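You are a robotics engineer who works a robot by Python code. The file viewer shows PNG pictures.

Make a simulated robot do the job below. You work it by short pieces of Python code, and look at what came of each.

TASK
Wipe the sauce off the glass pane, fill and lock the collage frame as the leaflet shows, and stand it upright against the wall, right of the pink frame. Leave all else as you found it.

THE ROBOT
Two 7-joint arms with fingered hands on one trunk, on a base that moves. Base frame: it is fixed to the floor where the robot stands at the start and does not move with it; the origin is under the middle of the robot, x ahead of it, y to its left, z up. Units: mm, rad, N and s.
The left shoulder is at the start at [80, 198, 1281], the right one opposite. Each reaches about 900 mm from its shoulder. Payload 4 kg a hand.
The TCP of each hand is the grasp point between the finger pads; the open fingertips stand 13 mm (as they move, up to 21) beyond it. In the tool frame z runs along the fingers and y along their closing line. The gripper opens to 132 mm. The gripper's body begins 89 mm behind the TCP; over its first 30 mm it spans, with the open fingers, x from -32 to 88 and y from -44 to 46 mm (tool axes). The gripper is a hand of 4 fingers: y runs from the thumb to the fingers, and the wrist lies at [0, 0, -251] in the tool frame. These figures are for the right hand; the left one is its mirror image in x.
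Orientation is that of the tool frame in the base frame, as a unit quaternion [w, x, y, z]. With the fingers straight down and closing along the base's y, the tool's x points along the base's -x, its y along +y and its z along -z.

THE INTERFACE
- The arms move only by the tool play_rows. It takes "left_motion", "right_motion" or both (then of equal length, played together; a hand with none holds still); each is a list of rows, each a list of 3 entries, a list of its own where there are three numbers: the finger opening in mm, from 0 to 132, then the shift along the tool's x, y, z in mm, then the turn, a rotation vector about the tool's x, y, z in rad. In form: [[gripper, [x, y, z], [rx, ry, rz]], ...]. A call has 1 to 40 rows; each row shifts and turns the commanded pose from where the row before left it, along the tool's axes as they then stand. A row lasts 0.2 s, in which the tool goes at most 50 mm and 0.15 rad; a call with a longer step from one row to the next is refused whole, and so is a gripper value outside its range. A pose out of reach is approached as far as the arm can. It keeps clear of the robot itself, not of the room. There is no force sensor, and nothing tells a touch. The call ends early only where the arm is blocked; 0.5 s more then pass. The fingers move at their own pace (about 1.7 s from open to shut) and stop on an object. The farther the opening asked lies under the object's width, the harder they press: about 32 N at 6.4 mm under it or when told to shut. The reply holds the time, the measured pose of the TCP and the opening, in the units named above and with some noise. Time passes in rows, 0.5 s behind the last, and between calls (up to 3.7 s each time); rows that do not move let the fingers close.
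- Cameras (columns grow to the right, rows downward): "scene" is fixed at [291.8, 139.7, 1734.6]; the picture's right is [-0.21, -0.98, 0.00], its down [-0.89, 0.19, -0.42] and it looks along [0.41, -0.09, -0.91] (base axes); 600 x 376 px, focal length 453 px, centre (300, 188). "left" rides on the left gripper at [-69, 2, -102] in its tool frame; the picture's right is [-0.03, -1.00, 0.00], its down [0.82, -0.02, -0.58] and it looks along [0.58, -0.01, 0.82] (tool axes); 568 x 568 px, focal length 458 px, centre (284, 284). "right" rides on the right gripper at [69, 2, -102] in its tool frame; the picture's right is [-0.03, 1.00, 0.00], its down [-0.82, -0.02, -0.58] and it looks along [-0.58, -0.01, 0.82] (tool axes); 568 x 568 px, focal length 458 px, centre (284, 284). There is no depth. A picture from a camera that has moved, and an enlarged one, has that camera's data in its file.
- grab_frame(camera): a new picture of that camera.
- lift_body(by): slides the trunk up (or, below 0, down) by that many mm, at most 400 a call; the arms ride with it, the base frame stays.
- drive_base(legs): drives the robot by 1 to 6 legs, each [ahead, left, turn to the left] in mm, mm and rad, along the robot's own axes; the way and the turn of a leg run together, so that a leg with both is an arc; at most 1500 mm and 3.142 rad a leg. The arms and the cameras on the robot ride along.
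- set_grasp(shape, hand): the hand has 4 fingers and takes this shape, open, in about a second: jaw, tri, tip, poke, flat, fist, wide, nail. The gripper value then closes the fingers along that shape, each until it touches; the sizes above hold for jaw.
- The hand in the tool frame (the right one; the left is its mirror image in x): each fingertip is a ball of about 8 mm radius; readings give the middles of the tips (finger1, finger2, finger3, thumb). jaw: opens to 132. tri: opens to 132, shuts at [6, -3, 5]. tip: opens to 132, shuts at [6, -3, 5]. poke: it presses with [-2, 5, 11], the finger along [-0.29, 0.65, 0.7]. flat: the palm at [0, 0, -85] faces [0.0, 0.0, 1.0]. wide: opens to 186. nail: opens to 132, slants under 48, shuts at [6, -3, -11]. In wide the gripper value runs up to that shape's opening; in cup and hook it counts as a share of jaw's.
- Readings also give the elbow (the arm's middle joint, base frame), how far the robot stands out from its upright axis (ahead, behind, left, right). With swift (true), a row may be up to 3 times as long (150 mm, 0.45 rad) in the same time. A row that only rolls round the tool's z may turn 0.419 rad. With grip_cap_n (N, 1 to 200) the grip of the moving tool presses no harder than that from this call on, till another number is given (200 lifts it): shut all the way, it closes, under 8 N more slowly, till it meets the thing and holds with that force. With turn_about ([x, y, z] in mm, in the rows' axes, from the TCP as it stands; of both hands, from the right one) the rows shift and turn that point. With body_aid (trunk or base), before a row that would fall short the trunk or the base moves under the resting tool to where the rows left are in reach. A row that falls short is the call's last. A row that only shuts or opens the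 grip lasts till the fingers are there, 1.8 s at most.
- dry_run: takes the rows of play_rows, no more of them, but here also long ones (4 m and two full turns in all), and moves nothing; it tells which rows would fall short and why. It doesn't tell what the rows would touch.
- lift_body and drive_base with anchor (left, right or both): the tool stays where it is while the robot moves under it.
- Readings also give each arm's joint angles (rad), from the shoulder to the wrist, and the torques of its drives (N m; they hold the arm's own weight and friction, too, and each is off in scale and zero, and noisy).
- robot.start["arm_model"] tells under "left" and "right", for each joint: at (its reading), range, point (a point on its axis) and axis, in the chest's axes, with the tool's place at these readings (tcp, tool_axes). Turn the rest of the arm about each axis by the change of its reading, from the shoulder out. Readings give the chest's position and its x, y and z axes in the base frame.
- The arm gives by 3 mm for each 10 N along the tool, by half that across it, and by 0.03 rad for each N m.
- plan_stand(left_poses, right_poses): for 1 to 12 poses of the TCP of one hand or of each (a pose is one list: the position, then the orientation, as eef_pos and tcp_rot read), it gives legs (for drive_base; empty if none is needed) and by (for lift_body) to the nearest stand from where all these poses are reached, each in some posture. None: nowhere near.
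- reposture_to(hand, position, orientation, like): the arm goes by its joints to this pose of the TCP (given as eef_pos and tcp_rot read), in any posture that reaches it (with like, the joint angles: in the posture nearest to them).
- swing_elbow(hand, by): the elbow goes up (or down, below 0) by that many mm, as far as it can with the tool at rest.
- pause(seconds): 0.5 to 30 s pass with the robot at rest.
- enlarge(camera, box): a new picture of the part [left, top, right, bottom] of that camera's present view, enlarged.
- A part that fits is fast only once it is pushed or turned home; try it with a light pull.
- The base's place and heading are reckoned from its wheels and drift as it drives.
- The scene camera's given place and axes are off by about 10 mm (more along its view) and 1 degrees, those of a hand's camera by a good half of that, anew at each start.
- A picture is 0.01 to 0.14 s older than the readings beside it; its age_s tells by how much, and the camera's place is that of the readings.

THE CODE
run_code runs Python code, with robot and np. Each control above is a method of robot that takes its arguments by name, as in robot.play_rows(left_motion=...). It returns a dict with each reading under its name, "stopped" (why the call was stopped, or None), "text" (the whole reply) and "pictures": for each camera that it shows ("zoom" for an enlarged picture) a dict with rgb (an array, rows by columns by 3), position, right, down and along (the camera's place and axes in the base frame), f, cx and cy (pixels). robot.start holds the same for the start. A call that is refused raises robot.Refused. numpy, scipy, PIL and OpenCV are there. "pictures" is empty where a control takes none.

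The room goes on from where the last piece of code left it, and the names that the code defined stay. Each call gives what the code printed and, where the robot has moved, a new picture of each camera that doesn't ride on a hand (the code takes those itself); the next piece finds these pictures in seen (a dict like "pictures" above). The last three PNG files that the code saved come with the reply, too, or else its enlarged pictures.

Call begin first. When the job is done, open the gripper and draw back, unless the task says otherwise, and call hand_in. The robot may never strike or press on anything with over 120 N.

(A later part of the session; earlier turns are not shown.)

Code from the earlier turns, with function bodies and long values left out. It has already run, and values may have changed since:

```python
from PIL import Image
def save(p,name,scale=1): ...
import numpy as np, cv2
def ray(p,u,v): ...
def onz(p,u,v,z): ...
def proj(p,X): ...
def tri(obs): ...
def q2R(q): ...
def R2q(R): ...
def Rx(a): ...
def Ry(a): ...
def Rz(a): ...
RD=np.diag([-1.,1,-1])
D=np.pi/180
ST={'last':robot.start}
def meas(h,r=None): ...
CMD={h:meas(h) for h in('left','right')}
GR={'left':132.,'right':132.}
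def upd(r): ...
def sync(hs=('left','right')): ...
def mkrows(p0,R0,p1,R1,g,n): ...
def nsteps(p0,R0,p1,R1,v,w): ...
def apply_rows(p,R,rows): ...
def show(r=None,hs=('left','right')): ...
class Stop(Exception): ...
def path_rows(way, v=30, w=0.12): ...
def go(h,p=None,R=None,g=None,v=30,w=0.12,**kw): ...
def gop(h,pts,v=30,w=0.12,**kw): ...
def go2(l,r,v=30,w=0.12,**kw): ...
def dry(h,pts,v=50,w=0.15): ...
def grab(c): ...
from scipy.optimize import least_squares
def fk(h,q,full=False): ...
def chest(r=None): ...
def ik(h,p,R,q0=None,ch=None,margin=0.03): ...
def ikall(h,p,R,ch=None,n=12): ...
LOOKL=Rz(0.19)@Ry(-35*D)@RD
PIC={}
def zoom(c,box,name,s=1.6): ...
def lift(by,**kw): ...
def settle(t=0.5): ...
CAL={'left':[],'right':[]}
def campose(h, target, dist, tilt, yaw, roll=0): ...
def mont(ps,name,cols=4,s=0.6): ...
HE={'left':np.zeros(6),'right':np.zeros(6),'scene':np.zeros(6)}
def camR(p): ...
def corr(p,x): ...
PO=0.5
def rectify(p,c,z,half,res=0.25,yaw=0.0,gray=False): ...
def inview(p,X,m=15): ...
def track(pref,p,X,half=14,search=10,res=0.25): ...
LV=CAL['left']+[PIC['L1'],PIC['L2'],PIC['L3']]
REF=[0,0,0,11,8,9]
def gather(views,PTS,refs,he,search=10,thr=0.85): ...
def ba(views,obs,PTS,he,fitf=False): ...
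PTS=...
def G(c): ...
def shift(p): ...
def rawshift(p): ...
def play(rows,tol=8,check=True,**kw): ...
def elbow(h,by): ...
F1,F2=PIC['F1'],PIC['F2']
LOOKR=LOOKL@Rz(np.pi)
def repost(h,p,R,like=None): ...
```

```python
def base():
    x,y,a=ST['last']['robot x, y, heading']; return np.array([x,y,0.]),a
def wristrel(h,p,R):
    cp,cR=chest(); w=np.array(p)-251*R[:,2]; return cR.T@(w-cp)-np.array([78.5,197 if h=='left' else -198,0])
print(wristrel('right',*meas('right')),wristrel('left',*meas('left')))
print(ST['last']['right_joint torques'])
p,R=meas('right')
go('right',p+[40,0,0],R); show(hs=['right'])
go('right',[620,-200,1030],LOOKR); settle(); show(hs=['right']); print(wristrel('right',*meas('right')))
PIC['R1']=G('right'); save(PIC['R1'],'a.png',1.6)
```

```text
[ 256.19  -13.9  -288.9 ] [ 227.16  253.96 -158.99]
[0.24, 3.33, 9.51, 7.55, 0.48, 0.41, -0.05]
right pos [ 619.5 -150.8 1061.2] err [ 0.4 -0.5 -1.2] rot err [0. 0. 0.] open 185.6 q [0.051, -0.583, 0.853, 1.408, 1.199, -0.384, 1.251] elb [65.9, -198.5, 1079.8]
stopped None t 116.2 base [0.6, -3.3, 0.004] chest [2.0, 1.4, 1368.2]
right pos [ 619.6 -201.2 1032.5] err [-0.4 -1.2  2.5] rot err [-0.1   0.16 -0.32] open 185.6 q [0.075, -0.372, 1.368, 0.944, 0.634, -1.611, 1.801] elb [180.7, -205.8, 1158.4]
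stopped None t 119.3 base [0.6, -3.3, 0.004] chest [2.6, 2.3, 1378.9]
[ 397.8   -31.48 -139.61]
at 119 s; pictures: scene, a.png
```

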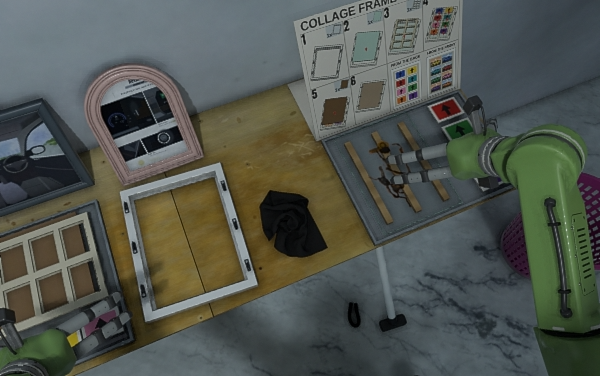

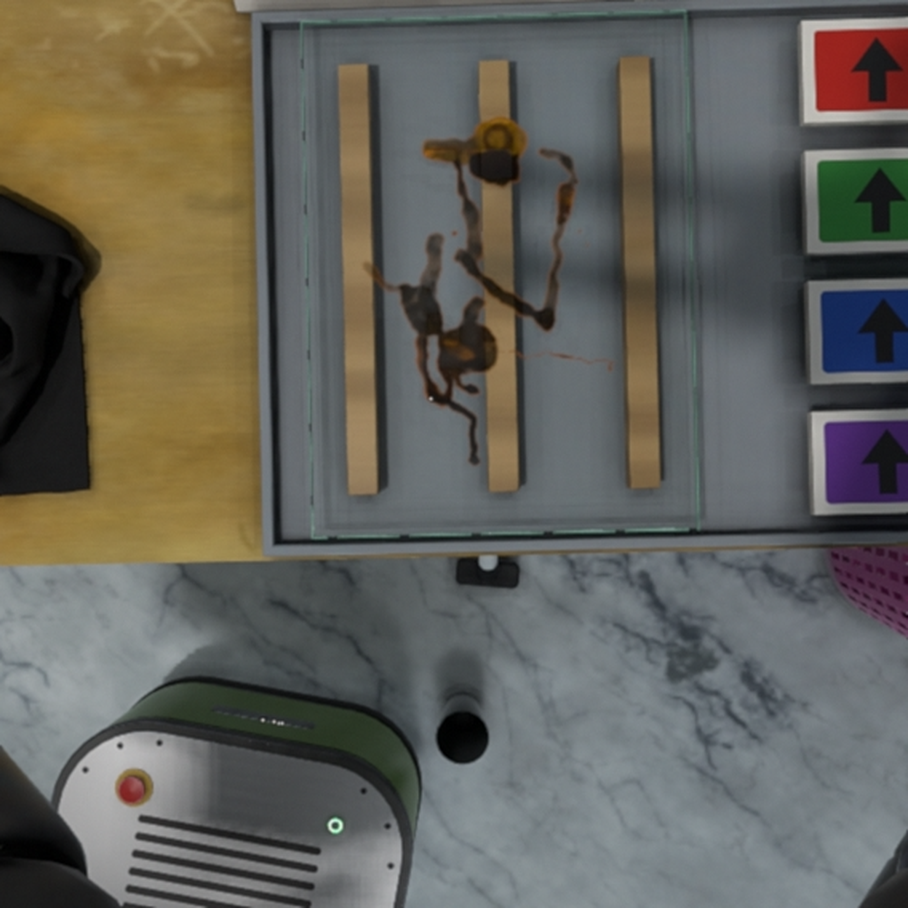

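```python
R1=PIC['R1']
print('cup',onz(R1,462/1.6,715/1.6,0),onz(R1,462/1.6,737/1.6,110),'foot',onz(R1,457/1.6,572/1.6,0),onz(R1,518/1.6,575/1.6,0),'basket',onz(R1,830/1.6,560/1.6,300))
print('base',[onz(R1,u/1.6,v/1.6,40) for u,v in[(205,680),(350,705),(400,735),(420,790)]])
views=[]
for tgt,dist,tilt,yaw,roll in [([720,-330,760],380,35,5,0),([720,-330,760],330,60,5,0),([720,-330,760],330,45,35,0),([720,-330,760],330,50,-35,0),([690,-330,760],330,30,0,0),([720,-330,760],330,45,0,25),([720,-330,760],330,45,0,-20),([700,-330,760],300,40,-70,0),([700,-220,760],330,45,11,0)]:
    p,R=campose('right',tgt,dist,tilt*D,yaw*D,roll*D); q,e=ik('right',p,R); print(p,q,round(e,1),wristrel('right',p,R)); views.append((p,R))
```

```text
cup [ 204.59 -266.13    0.  ] [ 212.89 -265.18  110.  ] foot [ 426.03 -220.8     0.  ] [ 437.56 -316.28    0.  ] basket [ 562.36 -639.32  300.  ]
base [array([204.43, 132.66,  40.  ]), array([204.68, -92.86,  40.  ]), array([ 172.54, -175.77,   40.  ]), array([  94.84, -219.82,   40.  ])]
[ 723.94 -331.46 1018.53] [ 0.29  0.27  0.94  0.59  0.64 -1.45  1.6 ] 0.0 [ 499.7  -148.23 -153.89]
[ 635.62 -338.69  950.3 ] [ 0.45 -0.34  0.93  1.01  0.93 -0.88  0.97] 0.0 [ 338.52 -161.78 -302.53]
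[ 693.99 -349.8   965.77] [ 0.5   0.39  0.66  0.56  1.17 -1.51  0.8 ] 0.0 [ 467.92 -255.79 -234.89]
[ 677.91 -302.11  962.14] [-0.01 -0.1   0.93  0.85 -0.24 -1.16  2.65] 0.0 [ 439.76    4.   -254.59]
[ 711.7  -331.3   967.21] [ 0.26  0.29  0.86  0.55  0.54 -1.41  1.69] 0.0 [ 505.45 -135.5  -193.43]
[ 687.33 -418.14  945.94] [ 0.61  0.35  0.69  0.46  1.18 -1.29  1.27] 0.0 [ 429.24 -297.31 -271.44]
[ 687.33 -260.84  953.8 ] [ 0.01 -0.16  0.98  0.85 -0.03 -1.03  1.79] 0.0 [ 429.21   -4.31 -257.5 ]
[ 694.91 -318.95  937.8 ] [ 0.04  0.68 -0.21  1.29 -0.03 -1.6   2.97] 59.0 [ 559.08   28.49 -247.76]
[ 668.18 -227.51  965.77] [ 0.16 -0.23  1.08  0.88  0.61 -1.17  1.47] 0.0 [ 413.28  -65.56 -234.9 ]
at 119 s; pictures: none, as the robot has not moved
```

```python
views[7]=campose('right',[690,-330,760],300,45*D,-50*D,0)
for p,R in views:
    try: go('right',p,R,v=40,w=0.14)
    except Stop as e:
        if str(e)=='dry': continue
        raise
    settle(0.5); CAL['right'].append(grab('right'))
mont(CAL['right'],'a.png',3,0.7); show()
```

```text
left pos [447.9 478.3 999. ] err [-2.1 -1.7 -1. ] rot err [ 0.12 -0.18 -0.14] open 186.1 q [0.846, -0.4, 0.946, 1.517, 0.963, -1.887, 1.604] elb [115.6, 239.0, 1090.7]
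right pos [ 668.8 -227.   966.3] err [0.62 0.51 0.53] rot err [ 0.28 -0.12  0.05] open 185.6 q [0.155, -0.237, 1.08, 0.911, 0.618, -1.194, 1.496] elb [189.7, -215.8, 1123.4]
stopped None t 139.0 base [0.6, -3.3, 0.004] chest [3.0, 0.6, 1370.9]
at 139 s; pictures: scene, a.png
```

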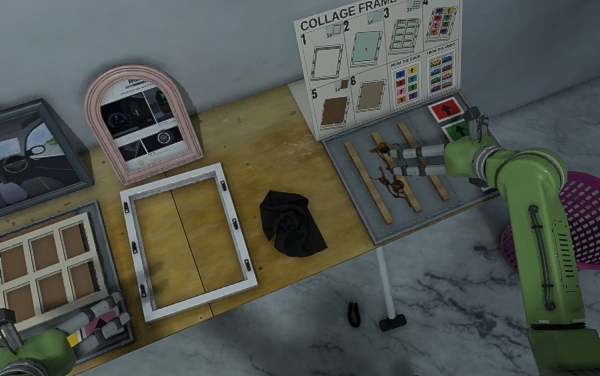

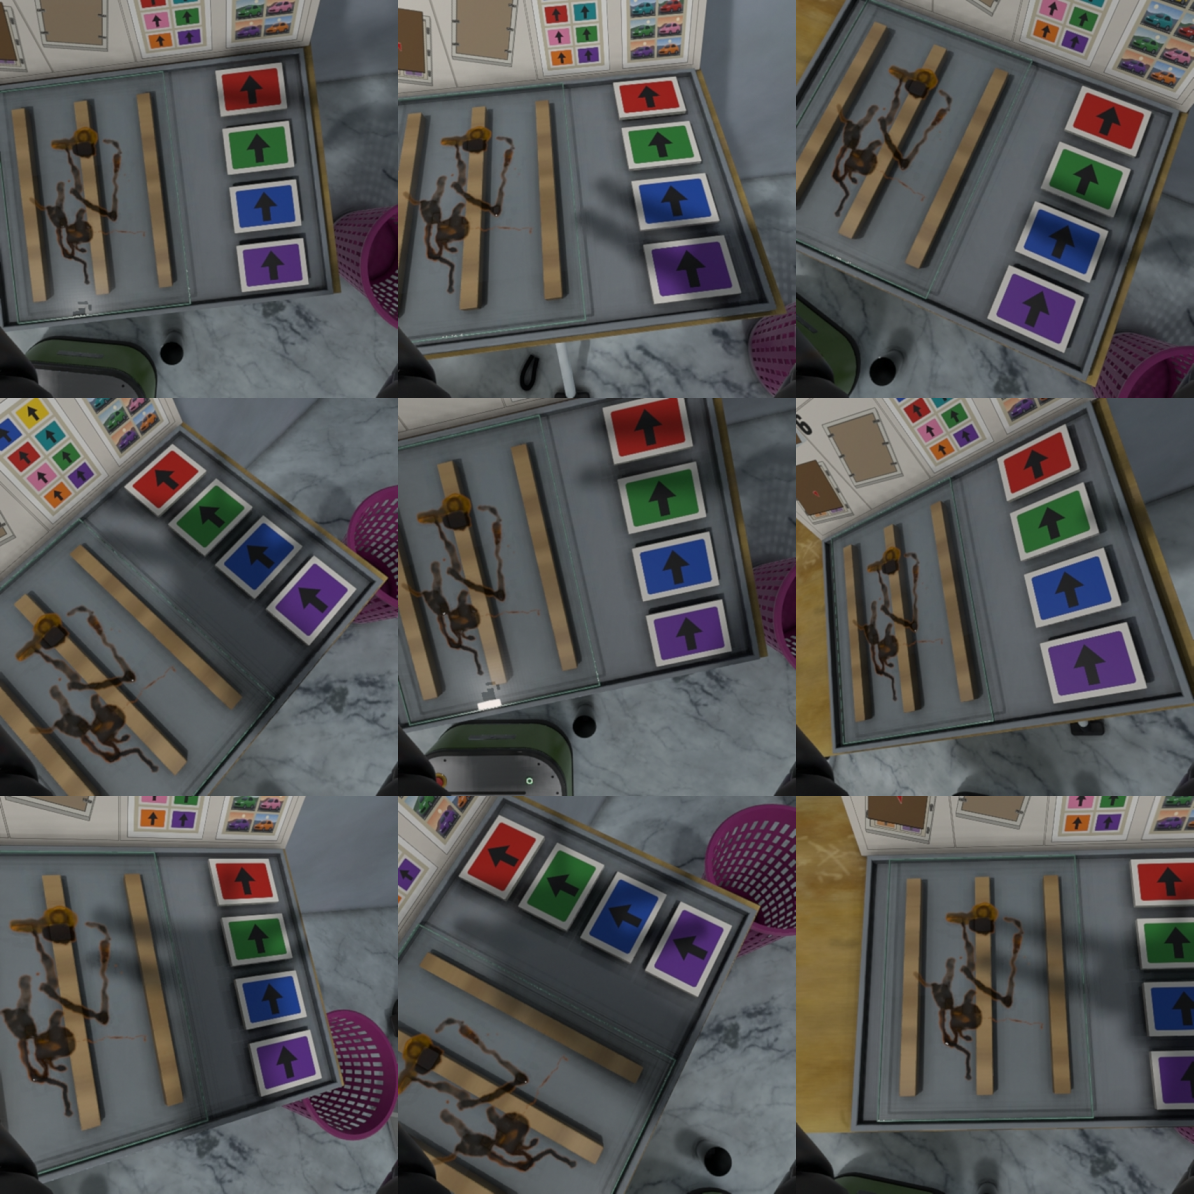

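```python
from scipy.sparse import lil_matrix
def ba2(views,obs,PTS,he,sp=0.65,sr=0.06*D,spx=0.2,fixhe=False,zc=None):
    n=len(views); m=len(PTS)
    def un(x): return x[:6],x[6:6+6*n].reshape(n,6),x[6+6*n:].reshape(m,3)
    def f(x):
        h,V,P=un(x); cs=[corr(p,(he if fixhe else h)+V[i]) for i,p in enumerate(views)]
        r=[(proj(cs[i],P[k])-uv)/spx for i,k,uv,s in obs]
        return np.r_[np.concatenate(r),(V[:,:3]/sp).ravel(),(V[:,3:]/sr).ravel(),(P-PTS).ravel()*0.01,h[:3]/6,h[3:]/(0.7*D)]
    s=least_squares(f,np.r_[he,np.zeros(6*n),PTS.ravel()],loss='soft_l1',f_scale=2,x_scale='jac')
    h,V,P=un(s.x); cov=np.linalg.pinv(s.jac.T@s.jac); sd=np.sqrt(np.diag(cov))
    return h,V,P,s.fun[:2*len(obs)].reshape(-1,2)*spx,sd[:6]
def gather(views,PTS,refs,he,halves,search=10,thr=0.85,V=None):
    obs=[]
    for k,X in enumerate(PTS):
        for i,p in enumerate(views):
            pc=corr(p,he if V is None else he+V[i]); hf=halves[k]
            if not all(inview(pc,X+np.array([a,b,0]),3) for a in(-hf,hf) for b in(-hf,hf)): continue
            uv,s=track(refs[k],pc,X,half=hf,search=search)
            if s>thr: obs.append((i,k,uv,s))
    return obs
RV=CAL['right']; r0=RV[0]
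PR=np.array([onz(r0,u/0.7,v/0.7,768) for u,v in[(251,90),(258,147),(265,206),(272,264),(109,212),(116,160),(55,215),(85,140),(87,278)]])
hv=[20]*4+[9,9,9,12,8]
he=np.zeros(6); V=np.zeros((len(RV),6))
for it in range(3):
    refs=[corr(r0,he+V[0])]*len(PR)
    obs=gather(RV,PR,refs,he,hv,search=[14,5,3][it],thr=[0.75,0.85,0.9][it],V=V)
    he,V,PR,res,sd=ba2(RV,obs,PR,he); print(len(obs),he[:3],he[3:]/D,'rms',np.sqrt((res**2).mean()),sd[:3],sd[3:]/D)
print(PR); print(np.c_[V[:,:3],V[:,3:]/D]); HE['right']=he.copy(); VR=V
he=HE['left'].copy(); V=np.zeros((len(LV),6)); PL=PTS.copy()
for it in range(3):
    refs=[corr(LV[i],he+V[i]) for i in REF]
    obs=gather(LV,PL,refs,he,[20]*4+[7,7],search=[6,4,3][it],thr=0.85,V=V)
    he,V,PL,res,sd=ba2(LV,obs,PL,he); print(len(obs),he[:3],he[3:]/D,'rms',np.sqrt((res**2).mean()),sd[:3],sd[3:]/D)
print(PL); print(np.c_[V[:,:3],V[:,3:]/D]); HE['left']=he.copy(); VL=V
```

```text
74 [-2.39  1.1  -2.3 ] [ 0.75  0.11 -0.82] rms 0.18686706360985822 [0.71 0.73 2.17] [0.08 0.08 0.16]
76 [-2.31  1.1  -2.03] [ 0.76  0.1  -0.86] rms 0.18927040397177747 [0.69 0.72 2.13] [0.08 0.08 0.16]
71 [-3.07  1.11 -2.12] [ 0.76  0.22 -0.89] rms 0.16805209015401054 [0.72 0.73 2.13] [0.08 0.09 0.16]
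[[ 858.07 -377.83  767.71]
 [ 791.11 -391.66  767.55]
 [ 723.16 -405.51  767.08]
 [ 656.01 -419.58  767.17]
 [ 701.75 -222.67  767.82]
 [ 761.79 -227.02  769.83]
 [ 691.01 -161.17  769.94]
 [ 782.09 -188.54  770.08]
 [ 620.64 -205.1   769.19]]
[[ 0.22 -0.43 -0.25  0.03  0.03  0.03]
 [ 0.45 -0.42 -0.   -0.01  0.02 -0.02]
 [ 0.19  0.87 -0.19 -0.01  0.    0.06]
 [ 0.19  0.2  -0.53 -0.01  0.01 -0.  ]
 [-0.94  0.15  0.55 -0.01 -0.03 -0.01]
 [-0.44  0.48 -0.35 -0.03 -0.04 -0.01]
 [-0.69 -0.56 -0.05  0.03 -0.04 -0.  ]
 [ 0.26  0.15  0.59 -0.01  0.01 -0.03]
 [ 0.49 -0.36  0.25  0.03  0.05 -0.01]]
41 [ 2.94  2.36 -3.11] [-0.53  0.07 -0.26] rms 0.04339774076069571 [0.88 0.81 1.28] [0.11 0.12 0.15]
41 [ 2.9   2.35 -3.11] [-0.53  0.08 -0.26] rms 0.043068769573288354 [0.88 0.81 1.28] [0.11 0.12 0.15]
41 [ 2.9   2.35 -3.11] [-0.53  0.08 -0.26] rms 0.04292070654473087 [0.88 0.81 1.28] [0.11 0.12 0.15]
[[452.7  663.06 768.29]
 [468.17 581.85 768.46]
 [484.41 500.28 768.61]
 [443.36 739.59 768.12]
 [691.92 452.19 749.8 ]
 [465.59 299.14 752.84]]
[[-0.68  0.42 -0.61 -0.02 -0.03  0.05]
 [ 0.6   0.28 -0.9  -0.02  0.01 -0.02]
 [-0.03  0.18 -0.15 -0.01 -0.    0.03]
 [-0.02  0.28  0.29 -0.01 -0.01 -0.02]
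 [ 0.7  -0.21  0.52  0.01  0.04  0.01]
 [-0.64  0.19 -0.15 -0.02 -0.04 -0.01]
 [-0.04 -0.39  0.    0.02 -0.    0.  ]
 [ 0.31  0.05  0.03 -0.    0.02 -0.06]
 [ 0.02 -0.48  0.45  0.02  0.   -0.02]
 [-0.05  0.3  -0.12 -0.02 -0.    0.  ]
 [ 0.12  0.19  0.07 -0.01  0.01  0.  ]
 [ 0.05 -0.82  0.24  0.05  0.01  0.02]
 [-0.31 -0.1   0.14  0.   -0.01  0.  ]]
at 139 s; pictures: none, as the robot has not moved
```

```python
def RT(h,tilt,yaw=0.19,roll=0):
    R=Rz(yaw)@Rx(roll)@Ry(-tilt)@RD
    return R@Rz(np.pi) if h=='right' else R
go('right',[600,-330,930],RT('right',60*D,-0.1))
lift(-90)
for p in ([500,-330,800],[480,-300,760],[500,-280,740]):
    R=RT('right',97*D,0.25); print(ik('right',p,R),wristrel('right',p,R),dry('right',[(p,R)])[:200])
show()
```

```text
(array([ 0.82, -0.22,  0.35,  0.91,  2.36, -1.45, -0.22]), 8.477568942518562e-05) [ 179.93 -193.63 -512.49] every row is in reach
right fingertips at the last pose, as now bent (base frame): [[511.0, -434.0, 815.0], [515.0, -433.0, 779.0], [464.0, -233.0, 779.0], [459.0, -237.0, 814.0]]
(array([ 0.8 , -0.19,  0.26,  0.81,  2.45, -1.5 , -0.36]), 0.00010054351167406496) [ 159.99 -163.61 -552.5 ] every row is in reach
right fingertips at the last pose, as now bent (base frame): [[491.0, -404.0, 774.0], [495.0, -403.0, 739.0], [444.0, -203.0, 738.0], [440.0, -207.0, 774.0]]
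(array([ 0.68, -0.06,  0.12,  0.73,  2.56, -1.45, -0.5 ]), 0.002311389806912535) [ 180.02 -143.61 -572.47] every row is in reach
right fingertips at the last pose, as now bent (base frame): [[511.0, -384.0, 755.0], [515.0, -383.0, 719.0], [465.0, -183.0, 719.0], [460.0, -187.0, 754.0]]
left pos [447.7 479.1 909. ] err [0. 0. 0.] rot err [0. 0. 0.] open 186.1 q [0.845, -0.393, 0.937, 1.518, 0.963, -1.885, 1.604] elb [112.4, 240.0, 1002.9]
right pos [ 597.6 -329.3  842. ] err [0. 0. 0.] rot err [0. 0. 0.] open 185.6 q [0.353, -0.539, 0.946, 1.18, 0.576, -0.686, 1.286] elb [92.0, -203.5, 996.6]
stopped None t 143.2 base [0.6, -3.3, 0.004] chest [0.9, 0.2, 1282.1]
at 143 s; pictures: scene
```

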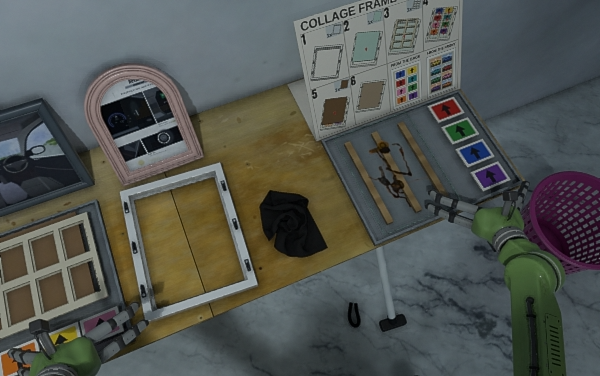

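```python
R=RT('right',97*D,0.25)
gop('right',[([520,-330,840],RT('right',85*D,0.25),None),([500,-280,745],R,None)]); settle(); show(hs=['right'])
PIC['R2']=G('right'); save(PIC['R2'],'a.png',1.6); print(PIC['R2']['position'])
def Z(c,box,name=None,s=1.6):
    p=robot.enlarge(camera=c,box=[int(b) for b in box])['pictures']['zoom']
    if name: save(p,name,s)
    return corr(p,HE[c])
PIC['R2z']=Z('right',[0,20,200,160],'b.png'); PIC['R2y']=Z('right',[200,20,400,160],'c.png')
```

```text
right pos [ 500.2 -278.   743.6] err [ 0.2  2.  -1.4] rot err [-0.01 -0.27 -0.33] open 185.6 q [0.674, -0.052, 0.063, 0.808, 2.55, -1.433, -0.49] elb [103.8, -216.3, 946.0]
stopped None t 145.9 base [0.6, -3.3, 0.004] chest [0.8, 0.0, 1282.1]
[ 391.32 -303.42  799.39]
at 146 s; pictures: scene, a.png, b.png, c.png
```

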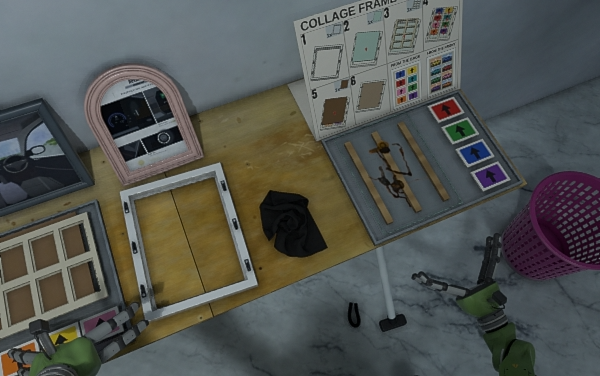

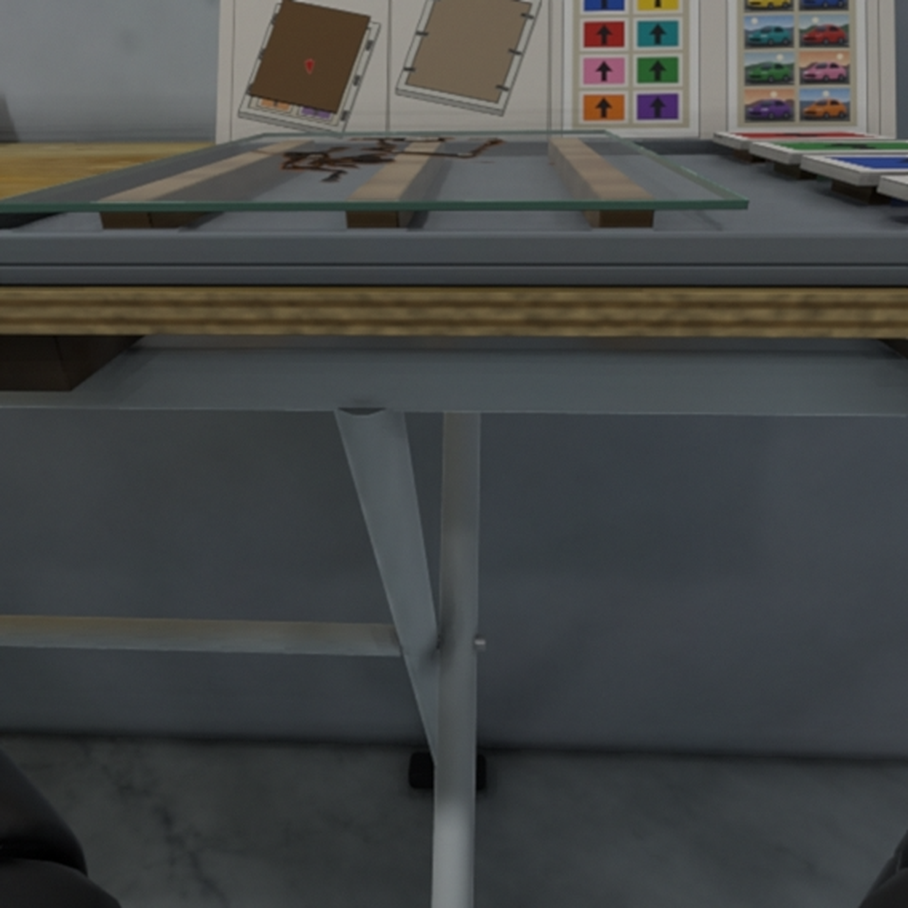

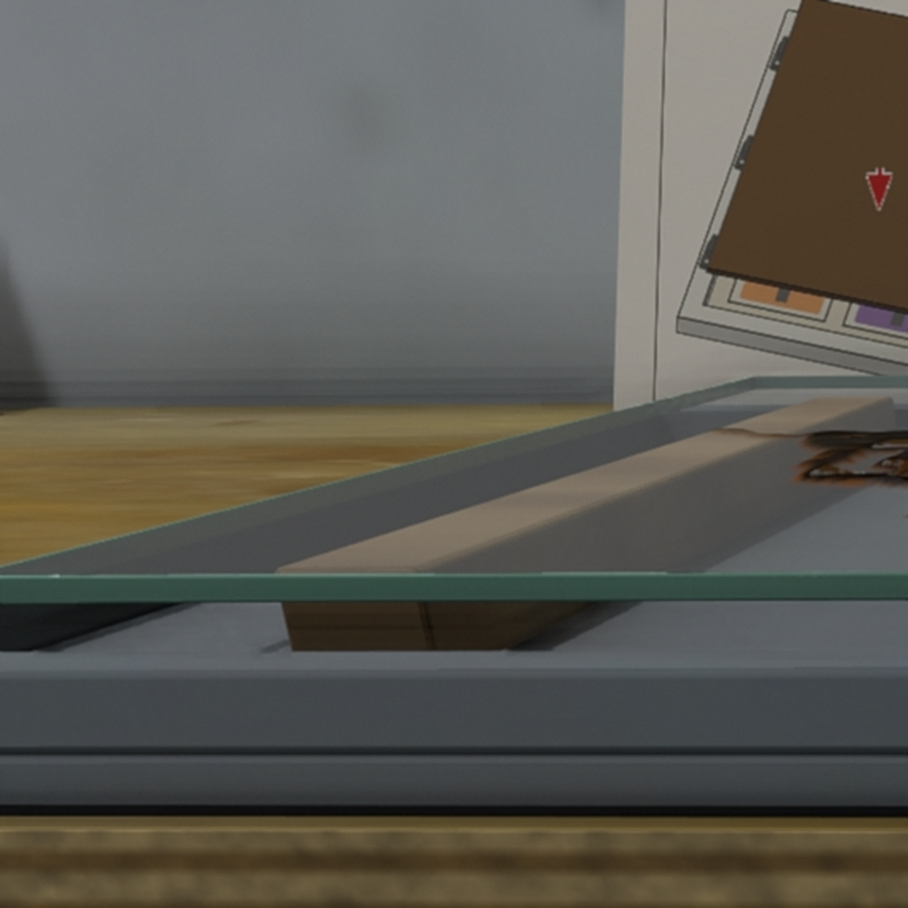

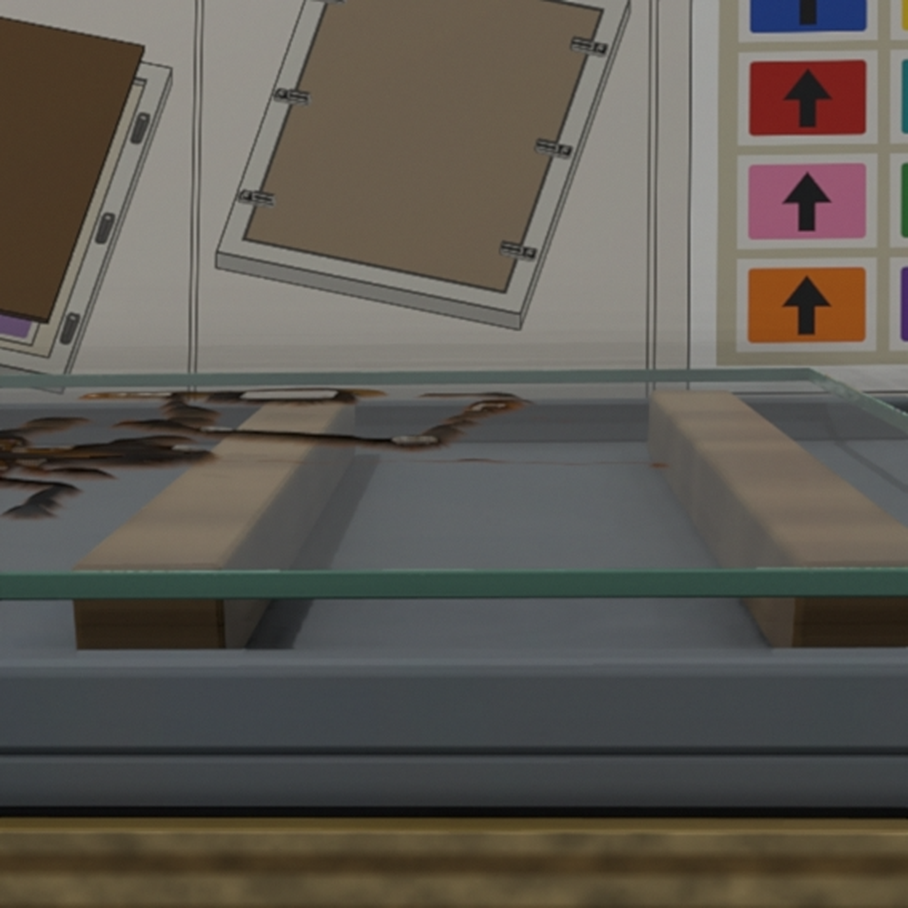

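```python
RC=[corr(p,HE['right']+VR[i]) for i,p in enumerate(RV)]
LC=[corr(p,HE['left']+VL[i]) for i,p in enumerate(LV)]
R1=corr(grab('right'),HE['right'])
from PIL import ImageDraw
YT=0.196
def W2T(X): return (Rz(-YT)@np.array(X,float).T).T
def T2W(X): return (Rz(YT)@np.array(X,float).T).T
def topmap(p,cT,z,half,res=0.5,step=20,name=None,gain=1.0):
    c=T2W([cT[0],cT[1],z]); im=rectify(p,c,z,half,res,YT); im=np.clip(im*gain,0,255).astype(np.uint8)
    hx,hy=(half,half) if np.isscalar(half) else half
    I=Image.fromarray(im); d=ImageDraw.Draw(I,'RGBA')
    for u in np.arange(np.ceil((cT[0]-hx)/step)*step,cT[0]+hx,step):
        i=(cT[0]+hx-u)/res; d.line([(0,i),(I.width,i)],fill=(255,255,0,50)); d.text((2,i-10),'%d'%u,fill=(255,0,0,255))
    for v in np.arange(np.ceil((cT[1]-hy)/step)*step,cT[1]+hy,step):
        j=(cT[1]+hy-v)/res; d.line([(j,0),(j,I.height)],fill=(255,255,0,50)); d.text((j+1,2),'%d'%v,fill=(255,0,0,255))
    if name: I.save(name)
    return I
print(W2T(PR[:4]),W2T(PL))
topmap(RC[8],[680,-370],770,(190,200),0.4,name='a.png',gain=1.4)
topmap(LC[9],[690,170],776,(200,180),0.4,name='b.png',gain=1.2)
topmap(LC[11],[700,550],779,(200,220),0.4,name='c.png',gain=1.2)
```

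```text
[[ 768.06 -537.7   767.71]
 [ 699.69 -538.22  767.55]
 [ 630.34 -538.58  767.08]
 [ 561.74 -539.31  767.17]] [[573.16 562.21 768.29]
 [572.52 479.53 768.46]
 [572.56 396.36 768.61]
 [578.9  639.08 768.12]
 [766.74 308.78 749.8 ]
 [514.93 202.74 752.84]]
at 146 s; pictures: a.png, b.png, c.png
```

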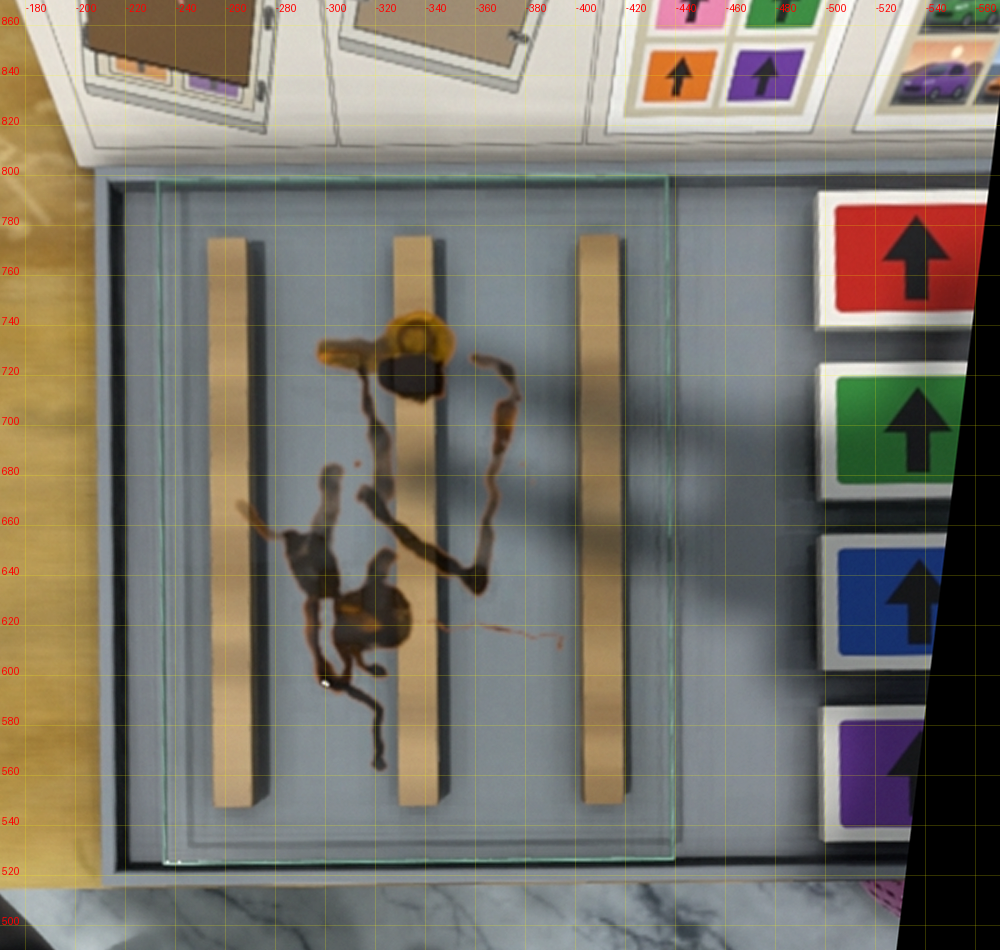

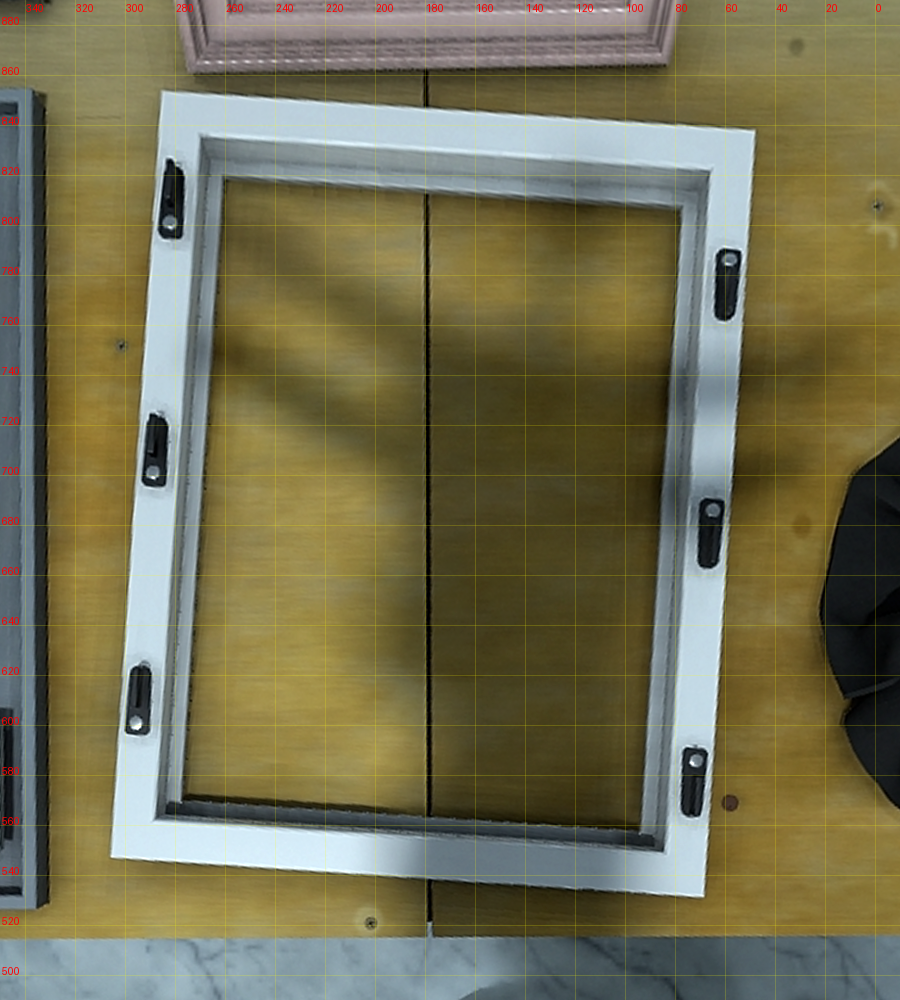

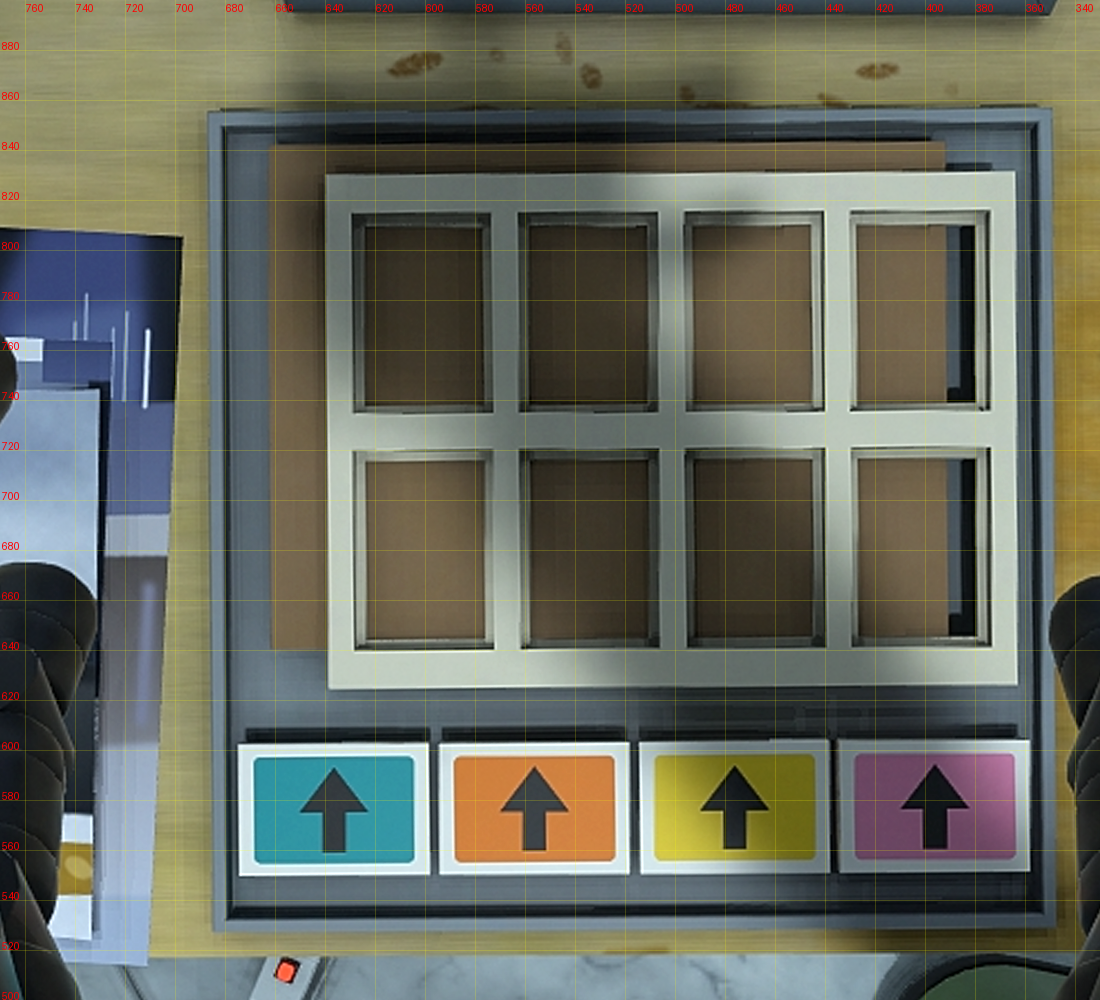

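```python
from scipy.ndimage import map_coordinates, gaussian_filter
def gray(p):
    if 'g' not in p: p['g']=gaussian_filter(np.log(np.asarray(p['rgb']).astype(np.float32)+25),(0.6,0.6,0))
    return p['g']
def lin(p):
    if 'l' not in p: p['l']=gaussian_filter(np.asarray(p['rgb']).astype(np.float32),(0.6,0.6,0))
    return p['l']
def find_edges(p,segs,w,n=12,thr=3,trim=0.06,near=0.3):
    # segs: list of (A,B,pol); pol=+1: brighter on the left of A->B seen from above
    out=[]; I=lin(p); H,W=I.shape[:2]; s=np.arange(-w-1,w+1.01,0.25)
    for k,(A,B,pol) in enumerate(segs):
        ts=np.linspace(trim,1-trim,n); X=A[None]+ts[:,None]*(B-A)[None]
        if np.min((X-p['position'])@p['along'])<20: continue
        uv=proj(p,X); d=uv[-1]-uv[0]; d/=np.linalg.norm(d)+1e-9; nr=np.array([d[1],-d[0]])
        for t,c in zip(ts,uv):
            if not(w+3<c[0]<W-w-3 and w+3<c[1]<H-w-3): continue
            if 'mask' in p and p['mask'][int(c[1]),int(c[0])]: continue
            pr=0
            for a in(-1.5,0,1.5):
                q=c[None]+s[:,None]*nr[None]+a*d[None]-PO
                pr=pr+np.stack([map_coordinates(I[...,ch],[q[:,1],q[:,0]],order=1) for ch in range(3)],-1)/3
            g=pr[4:]-pr[:-4]; ss=s[2:-2]
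            gm=np.linalg.norm(g,axis=1)/1.7 if pol==0 else np.clip(g.mean(1)*pol,0,None)
            sc=gm*(1-near*np.abs(ss)/w); j=int(np.argmax(sc))
            if gm[j]<thr or j<2 or j>len(gm)-3: continue
            lo=j;hi=j
            while lo>0 and gm[lo-1]>0.6*gm[j] and j-lo<6: lo-=1
            while hi<len(gm)-1 and gm[hi+1]>0.6*gm[j] and hi-j<6: hi+=1
            ww=gm[lo:hi+1]-0.55*gm[j]; off=(ss[lo:hi+1]*ww).sum()/ww.sum()
            out.append((k,t,c+off*nr,nr,gm[j]))
    return out
def edge_res(p,segs,E):
    if not E: return np.zeros(0)
    X=np.array([segs[k][0]+t*(segs[k][1]-segs[k][0]) for k,t,_,_,_ in E])
    return ((proj(p,X)-np.array([e[2] for e in E]))*np.array([e[3] for e in E])).sum(1)
def fit(views,model,x0,free=None,ws=(6,3,2),pv=False,n=12,thr=3,verbose=True,near=0.3):
    x=np.array(x0,float); free=list(range(len(x))) if free is None else list(free); nv=len(views); V=np.zeros((nv,6))
    for v in views: lin(v)
    for w in ws:
        cs=[corr(p,V[i]) for i,p in enumerate(views)]; segs=model(x)
        Es=[find_edges(c,segs,w*max(1,c['f']/460)**0.7,n,thr,near=near) for c in cs]
        def f(y):
            xx=x.copy(); xx[free]=y[:len(free)]; sg=model(xx); VV=y[len(free):].reshape(nv,6) if pv else V
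            r=[edge_res(corr(p,VV[i]) if pv else p,sg,Es[i])/0.5 for i,p in enumerate(views)]
            if pv: r+=[(VV[:,:3]/0.65).ravel(),(VV[:,3:]/(0.06*D)).ravel()]
            r.append((y[:len(free)]-x[free])*1e-3)
            return np.concatenate(r)
        s=least_squares(f,np.r_[x[free],V.ravel()] if pv else x[free],loss='cauchy',f_scale=1.5,x_scale='jac')
        x[free]=s.x[:len(free)]
        if pv: V=s.x[len(free):].reshape(nv,6)
    ne=sum(len(E) for E in Es); r=s.fun[:ne]*0.5
    if verbose: print('fit n',ne,'med|r|',np.median(np.abs(r)).round(2),'inl',(np.abs(r)<1).mean().round(2))
    fit.views=[corr(p,V[i]) for i,p in enumerate(views)]; fit.E=Es; fit.r=r
    return x
def rect(c,yaw,hu,hv,z,pol=1,R=None):
    R=Rz(yaw) if R is None else R
    P=[np.array([c[0],c[1],z])+R@np.array([a*hu,b*hv,0]) for a,b in[(1,-1),(1,1),(-1,1),(-1,-1)]]
    return [(P[i],P[(i+1)%4],pol) for i in range(4)]
def overlay(p,segs,name,s=1.6,box=None,col=(255,0,0,160)):
    im=Image.fromarray(np.asarray(p['rgb'])); o=np.zeros(2)
    if box is not None: im=im.crop(box); o=np.array(box[:2])
    im=im.resize((int(im.width*s),int(im.height*s)),Image.LANCZOS); d=ImageDraw.Draw(im,'RGBA')
    for sg in segs:
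        a,b=(proj(p,sg[0])-o)*s-0.5,(proj(p,sg[1])-o)*s-0.5; d.line([tuple(a),tuple(b)],fill=col,width=1)
    if name: im.save(name)
    return im
c=T2W([692,178,0])
def mframe(x): return rect(x[:2],x[2]*D,x[4]/2,x[5]/2,x[3],1)+rect(x[:2],x[2]*D,x[6]/2,x[7]/2,x[3],-1)
xf=fit([LC[i] for i in(9,8,6,5,0,3)]+[F1,F2],mframe,[c[0],c[1],YT/D-3.7,773,309,239,276,206],pv=True,n=16,ws=(6,4,2,2)); print(xf,W2T(np.r_[xf[:2],0]))
overlay(fit.views[0],mframe(xf),'a.png')
def mmat(x):
    R=Rz(x[2]*D); s=rect(x[:2],x[2]*D,x[4]/2,x[5]/2,x[3],1)
    for i in(-1.5,-.5,.5,1.5):
        for j in(-.5,.5):
            c=np.r_[x[:2],0]+R@np.array([i*x[6],j*x[7],0]); s+=rect(c,x[2]*D,x[8]/2,x[9]/2,x[3],-1)
    return s
c=T2W([728,502,0])
xm=fit([LC[i] for i in(11,10,0,1,2,3,5,12)],mmat,[c[0],c[1],YT/D+90,779,275,205,66.5,95,56,80],pv=True,n=6,ws=(4,3,2,1.5)); print(xm,W2T(np.r_[xm[:2],0]))
overlay(fit.views[0],mmat(xm),'b.png'); overlay(fit.views[-1],mmat(xm),'c.png')
```

```text
fit n 470 med|r| 0.14 inl 0.99
[645.22 308.29   7.49 773.37 309.52 239.68 275.92 206.09] [692.9  176.73   0.  ]
fit n 1593 med|r| 0.12 inl 0.97
[615.83 633.43 101.57 781.02 274.12 204.29  66.    94.03  55.73  79.64] [727.39 501.37   0.  ]
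at 146 s; pictures: a.png, b.png, c.png
```

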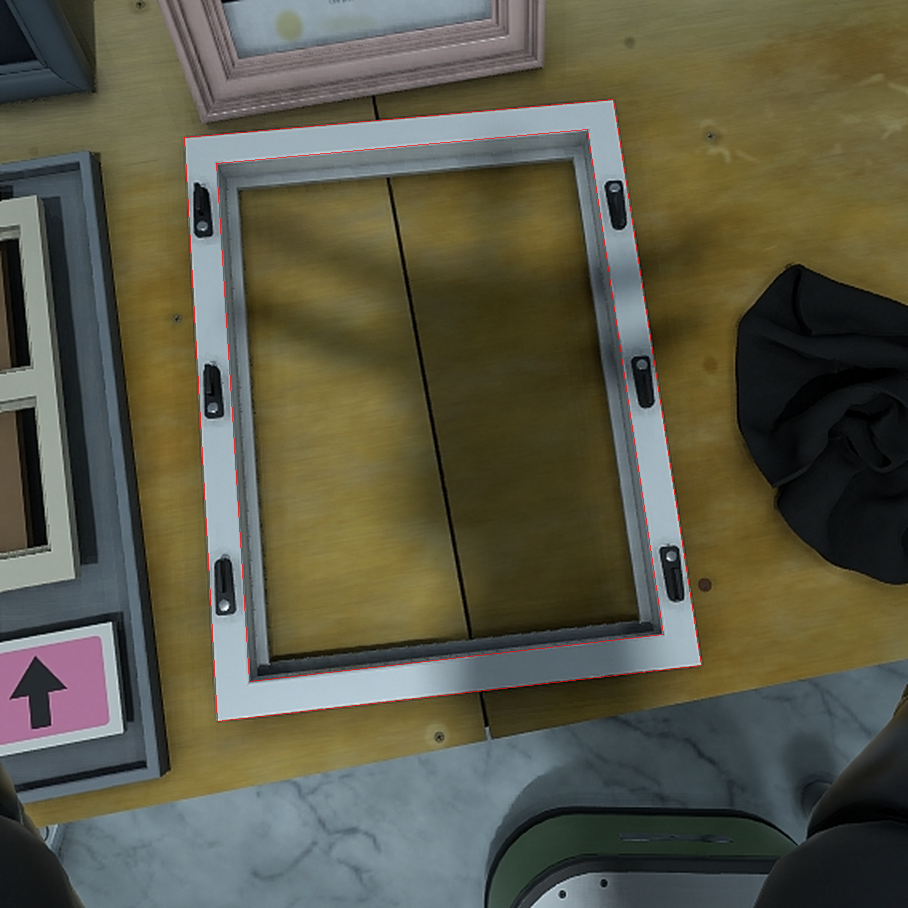

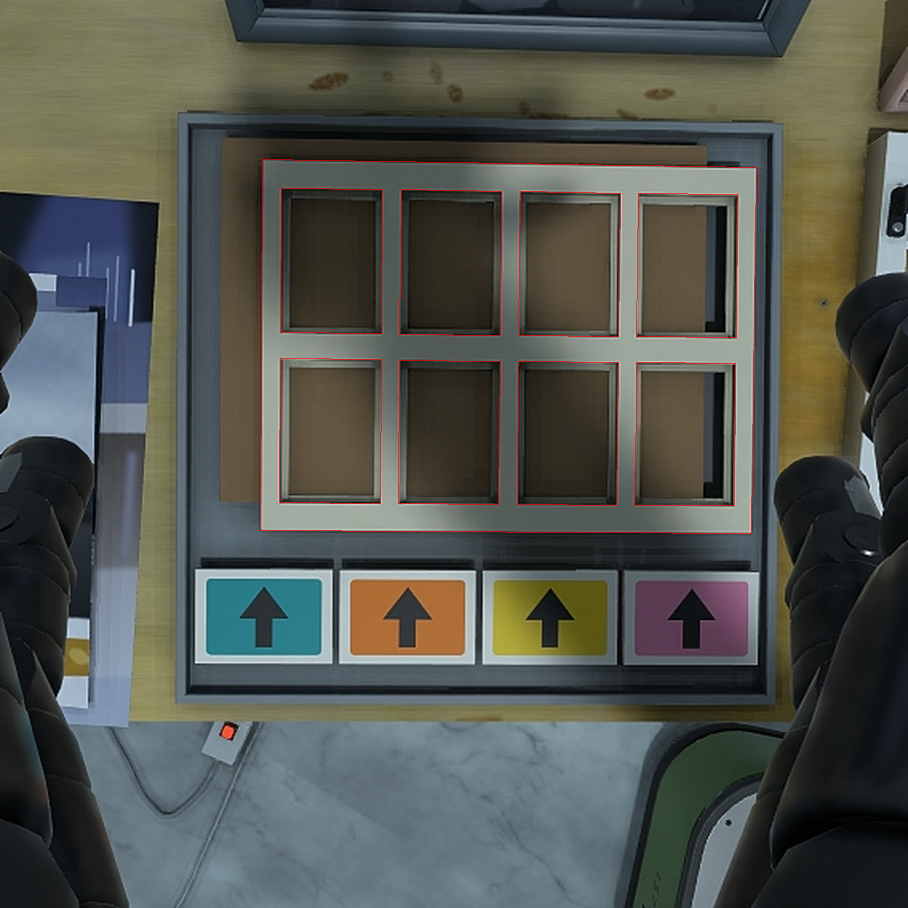

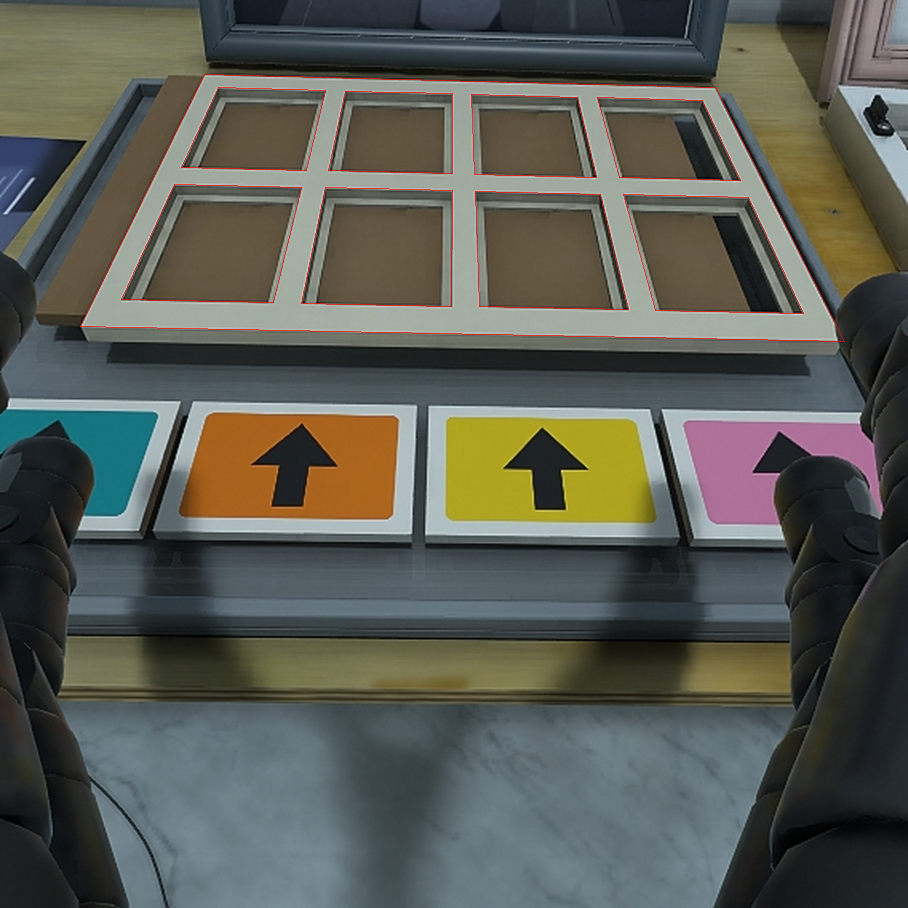

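```python
PH={}
def mph(x): return rect(x[:2],x[2]*D,x[4]/2,x[5]/2,x[3],1)
def mcol(x): return rect(x[:2],x[2]*D,x[4]/2,x[5]/2,x[3],0)
for nme,cT in dict(teal=(576.5,636),orange=(576.5,556),yellow=(577,476),pink=(577.5,396)).items():
    c=T2W([*cT,0]); 
    if nme=='teal': c=onz(LC[11],264/1.6,616/1.6,768.3)
    if nme=='orange': c=onz(LC[11],407/1.6,617/1.6,768.3)
    if nme=='yellow': c=onz(LC[11],550/1.6,617/1.6,768.3)
    if nme=='pink': c=onz(LC[11],691/1.6,618/1.6,768.3)
    x=fit([LC[i] for i in(11,10,0,1,2,3,5,12)],mph,[c[0],c[1],YT/D,768.3,54,78],n=8,ws=(3,2,1.5)); PH[nme]=x; print(nme,x,W2T(np.r_[x[:2],0]))
for nme,X in zip(['red','green','blue','purple'],PR[:4]):
    x=fit(RC,mph,[X[0],X[1],YT/D,767.5,54,78],n=8,ws=(3,2,1.5)); PH[nme]=x; print(nme,x,W2T(np.r_[x[:2],0]))
c=T2W([662,-336,0])
xp=fit(RC+[R1 if False else PIC['R2']],mcol,[c[0],c[1],YT/D+0.5,770,274,204],n=12,ws=(3,2,1.5),thr=2); print('pane',xp,W2T(np.r_[xp[:2],0]))
def vplane(p,u,v,uT):
    o,d=ray(p,u,v); o=W2T(o); d=W2T(d); return o+d*(uT-o[0])/d[0]
z=PIC['R2y']
for n,v,uT in [('pane top',571,525.5),('pane bot',597,525.5),('rim top back',650,523),('rim top front',665,518),('tray floor',752,518),('table',815,517)]: print(n,vplane(z,450/1.6,v/1.6,uT))
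L5=corr(PIC['L5'],HE['left'])
for n,u,v,uT in [('mat top',225,73,625.3),('mat bot',225,95,625.3),('board top',170,94,637),('board bot',170,108,637),('photo top',400,125,549.5),('photo bot',400,146,549.5),('rim',400,150,523),('table',400,218,522)]: print(n,vplane(L5,u/1.6,v/1.6,uT))
def mled(x): return rect(xf[:2],xf[2]*D,x[1]/2,x[2]/2,x[0],0)
xl=fit([LC[i] for i in(9,8,6,5)],mled,[757,260,190],n=16,ws=(4,3,2)); print('ledge',xl)
overlay(LC[9],mled(xl)+rect(xf[:2],xf[2]*D,138,103,xl[0]),'a.png',3.5,box=(100,50,380,220))
overlay(RC[8],mcol(xp),'b.png')
```

```text
fit n 148 med|r| 0.09 inl 0.99
teal [438.15 738.59  11.65 767.84  54.25  78.35] [573.6  639.12   0.  ]
fit n 256 med|r| 0.1 inl 1.0
orange [454.66 657.86  11.65 768.07  54.18  78.25] [574.07 556.72   0.  ]
fit n 256 med|r| 0.08 inl 1.0
yellow [471.15 577.31  11.64 768.27  54.19  78.14] [574.56 474.5    0.  ]
fit n 242 med|r| 0.1 inl 1.0
pink [487.65 496.83  11.62 768.34  54.19  78.13] [575.06 392.35   0.  ]
fit n 270 med|r| 0.08 inl 1.0
red [ 858.21 -378.07   11.76  767.56   54.72   78.66] [ 768.15 -537.97    0.  ]
fit n 275 med|r| 0.14 inl 1.0
green [ 790.35 -392.18   11.75  767.39   54.81   78.64] [ 698.84 -538.59    0.  ]
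fit n 273 med|r| 0.12 inl 1.0
blue [ 722.68 -406.25   11.76  767.18   54.72   78.63] [ 629.73 -539.21    0.  ]
fit n 271 med|r| 0.12 inl 1.0
purple [ 654.91 -420.27   11.74  767.2    54.62   78.59] [ 560.52 -539.77    0.  ]
fit n 339 med|r| 0.26 inl 0.95
pane [ 714.17 -200.76   11.74  770.12  272.97  202.54] [ 661.4 -336.     0. ]
pane top [ 525.5  -368.23  770.36]
pane bot [ 525.5  -368.24  768.06]
rim top back [ 523.   -368.33  763.74]
rim top front [ 518.   -368.48  763.32]
tray floor [ 518.   -368.51  755.51]
table [ 517.   -368.57  749.93]
mat top [625.3  634.28 780.53]
mat bot [625.3  634.96 773.9 ]
board top [637.   657.32 773.63]
board bot [637.   657.93 769.15]
photo top [549.5  571.83 768.41]
photo bot [549.5  571.83 763.56]
rim [523.   570.41 764.07]
table [522.   570.37 749.82]
fit n 161 med|r| 0.23 inl 0.99
ledge [759.33 261.76 192.77]
at 146 s; pictures: a.png, b.png
```

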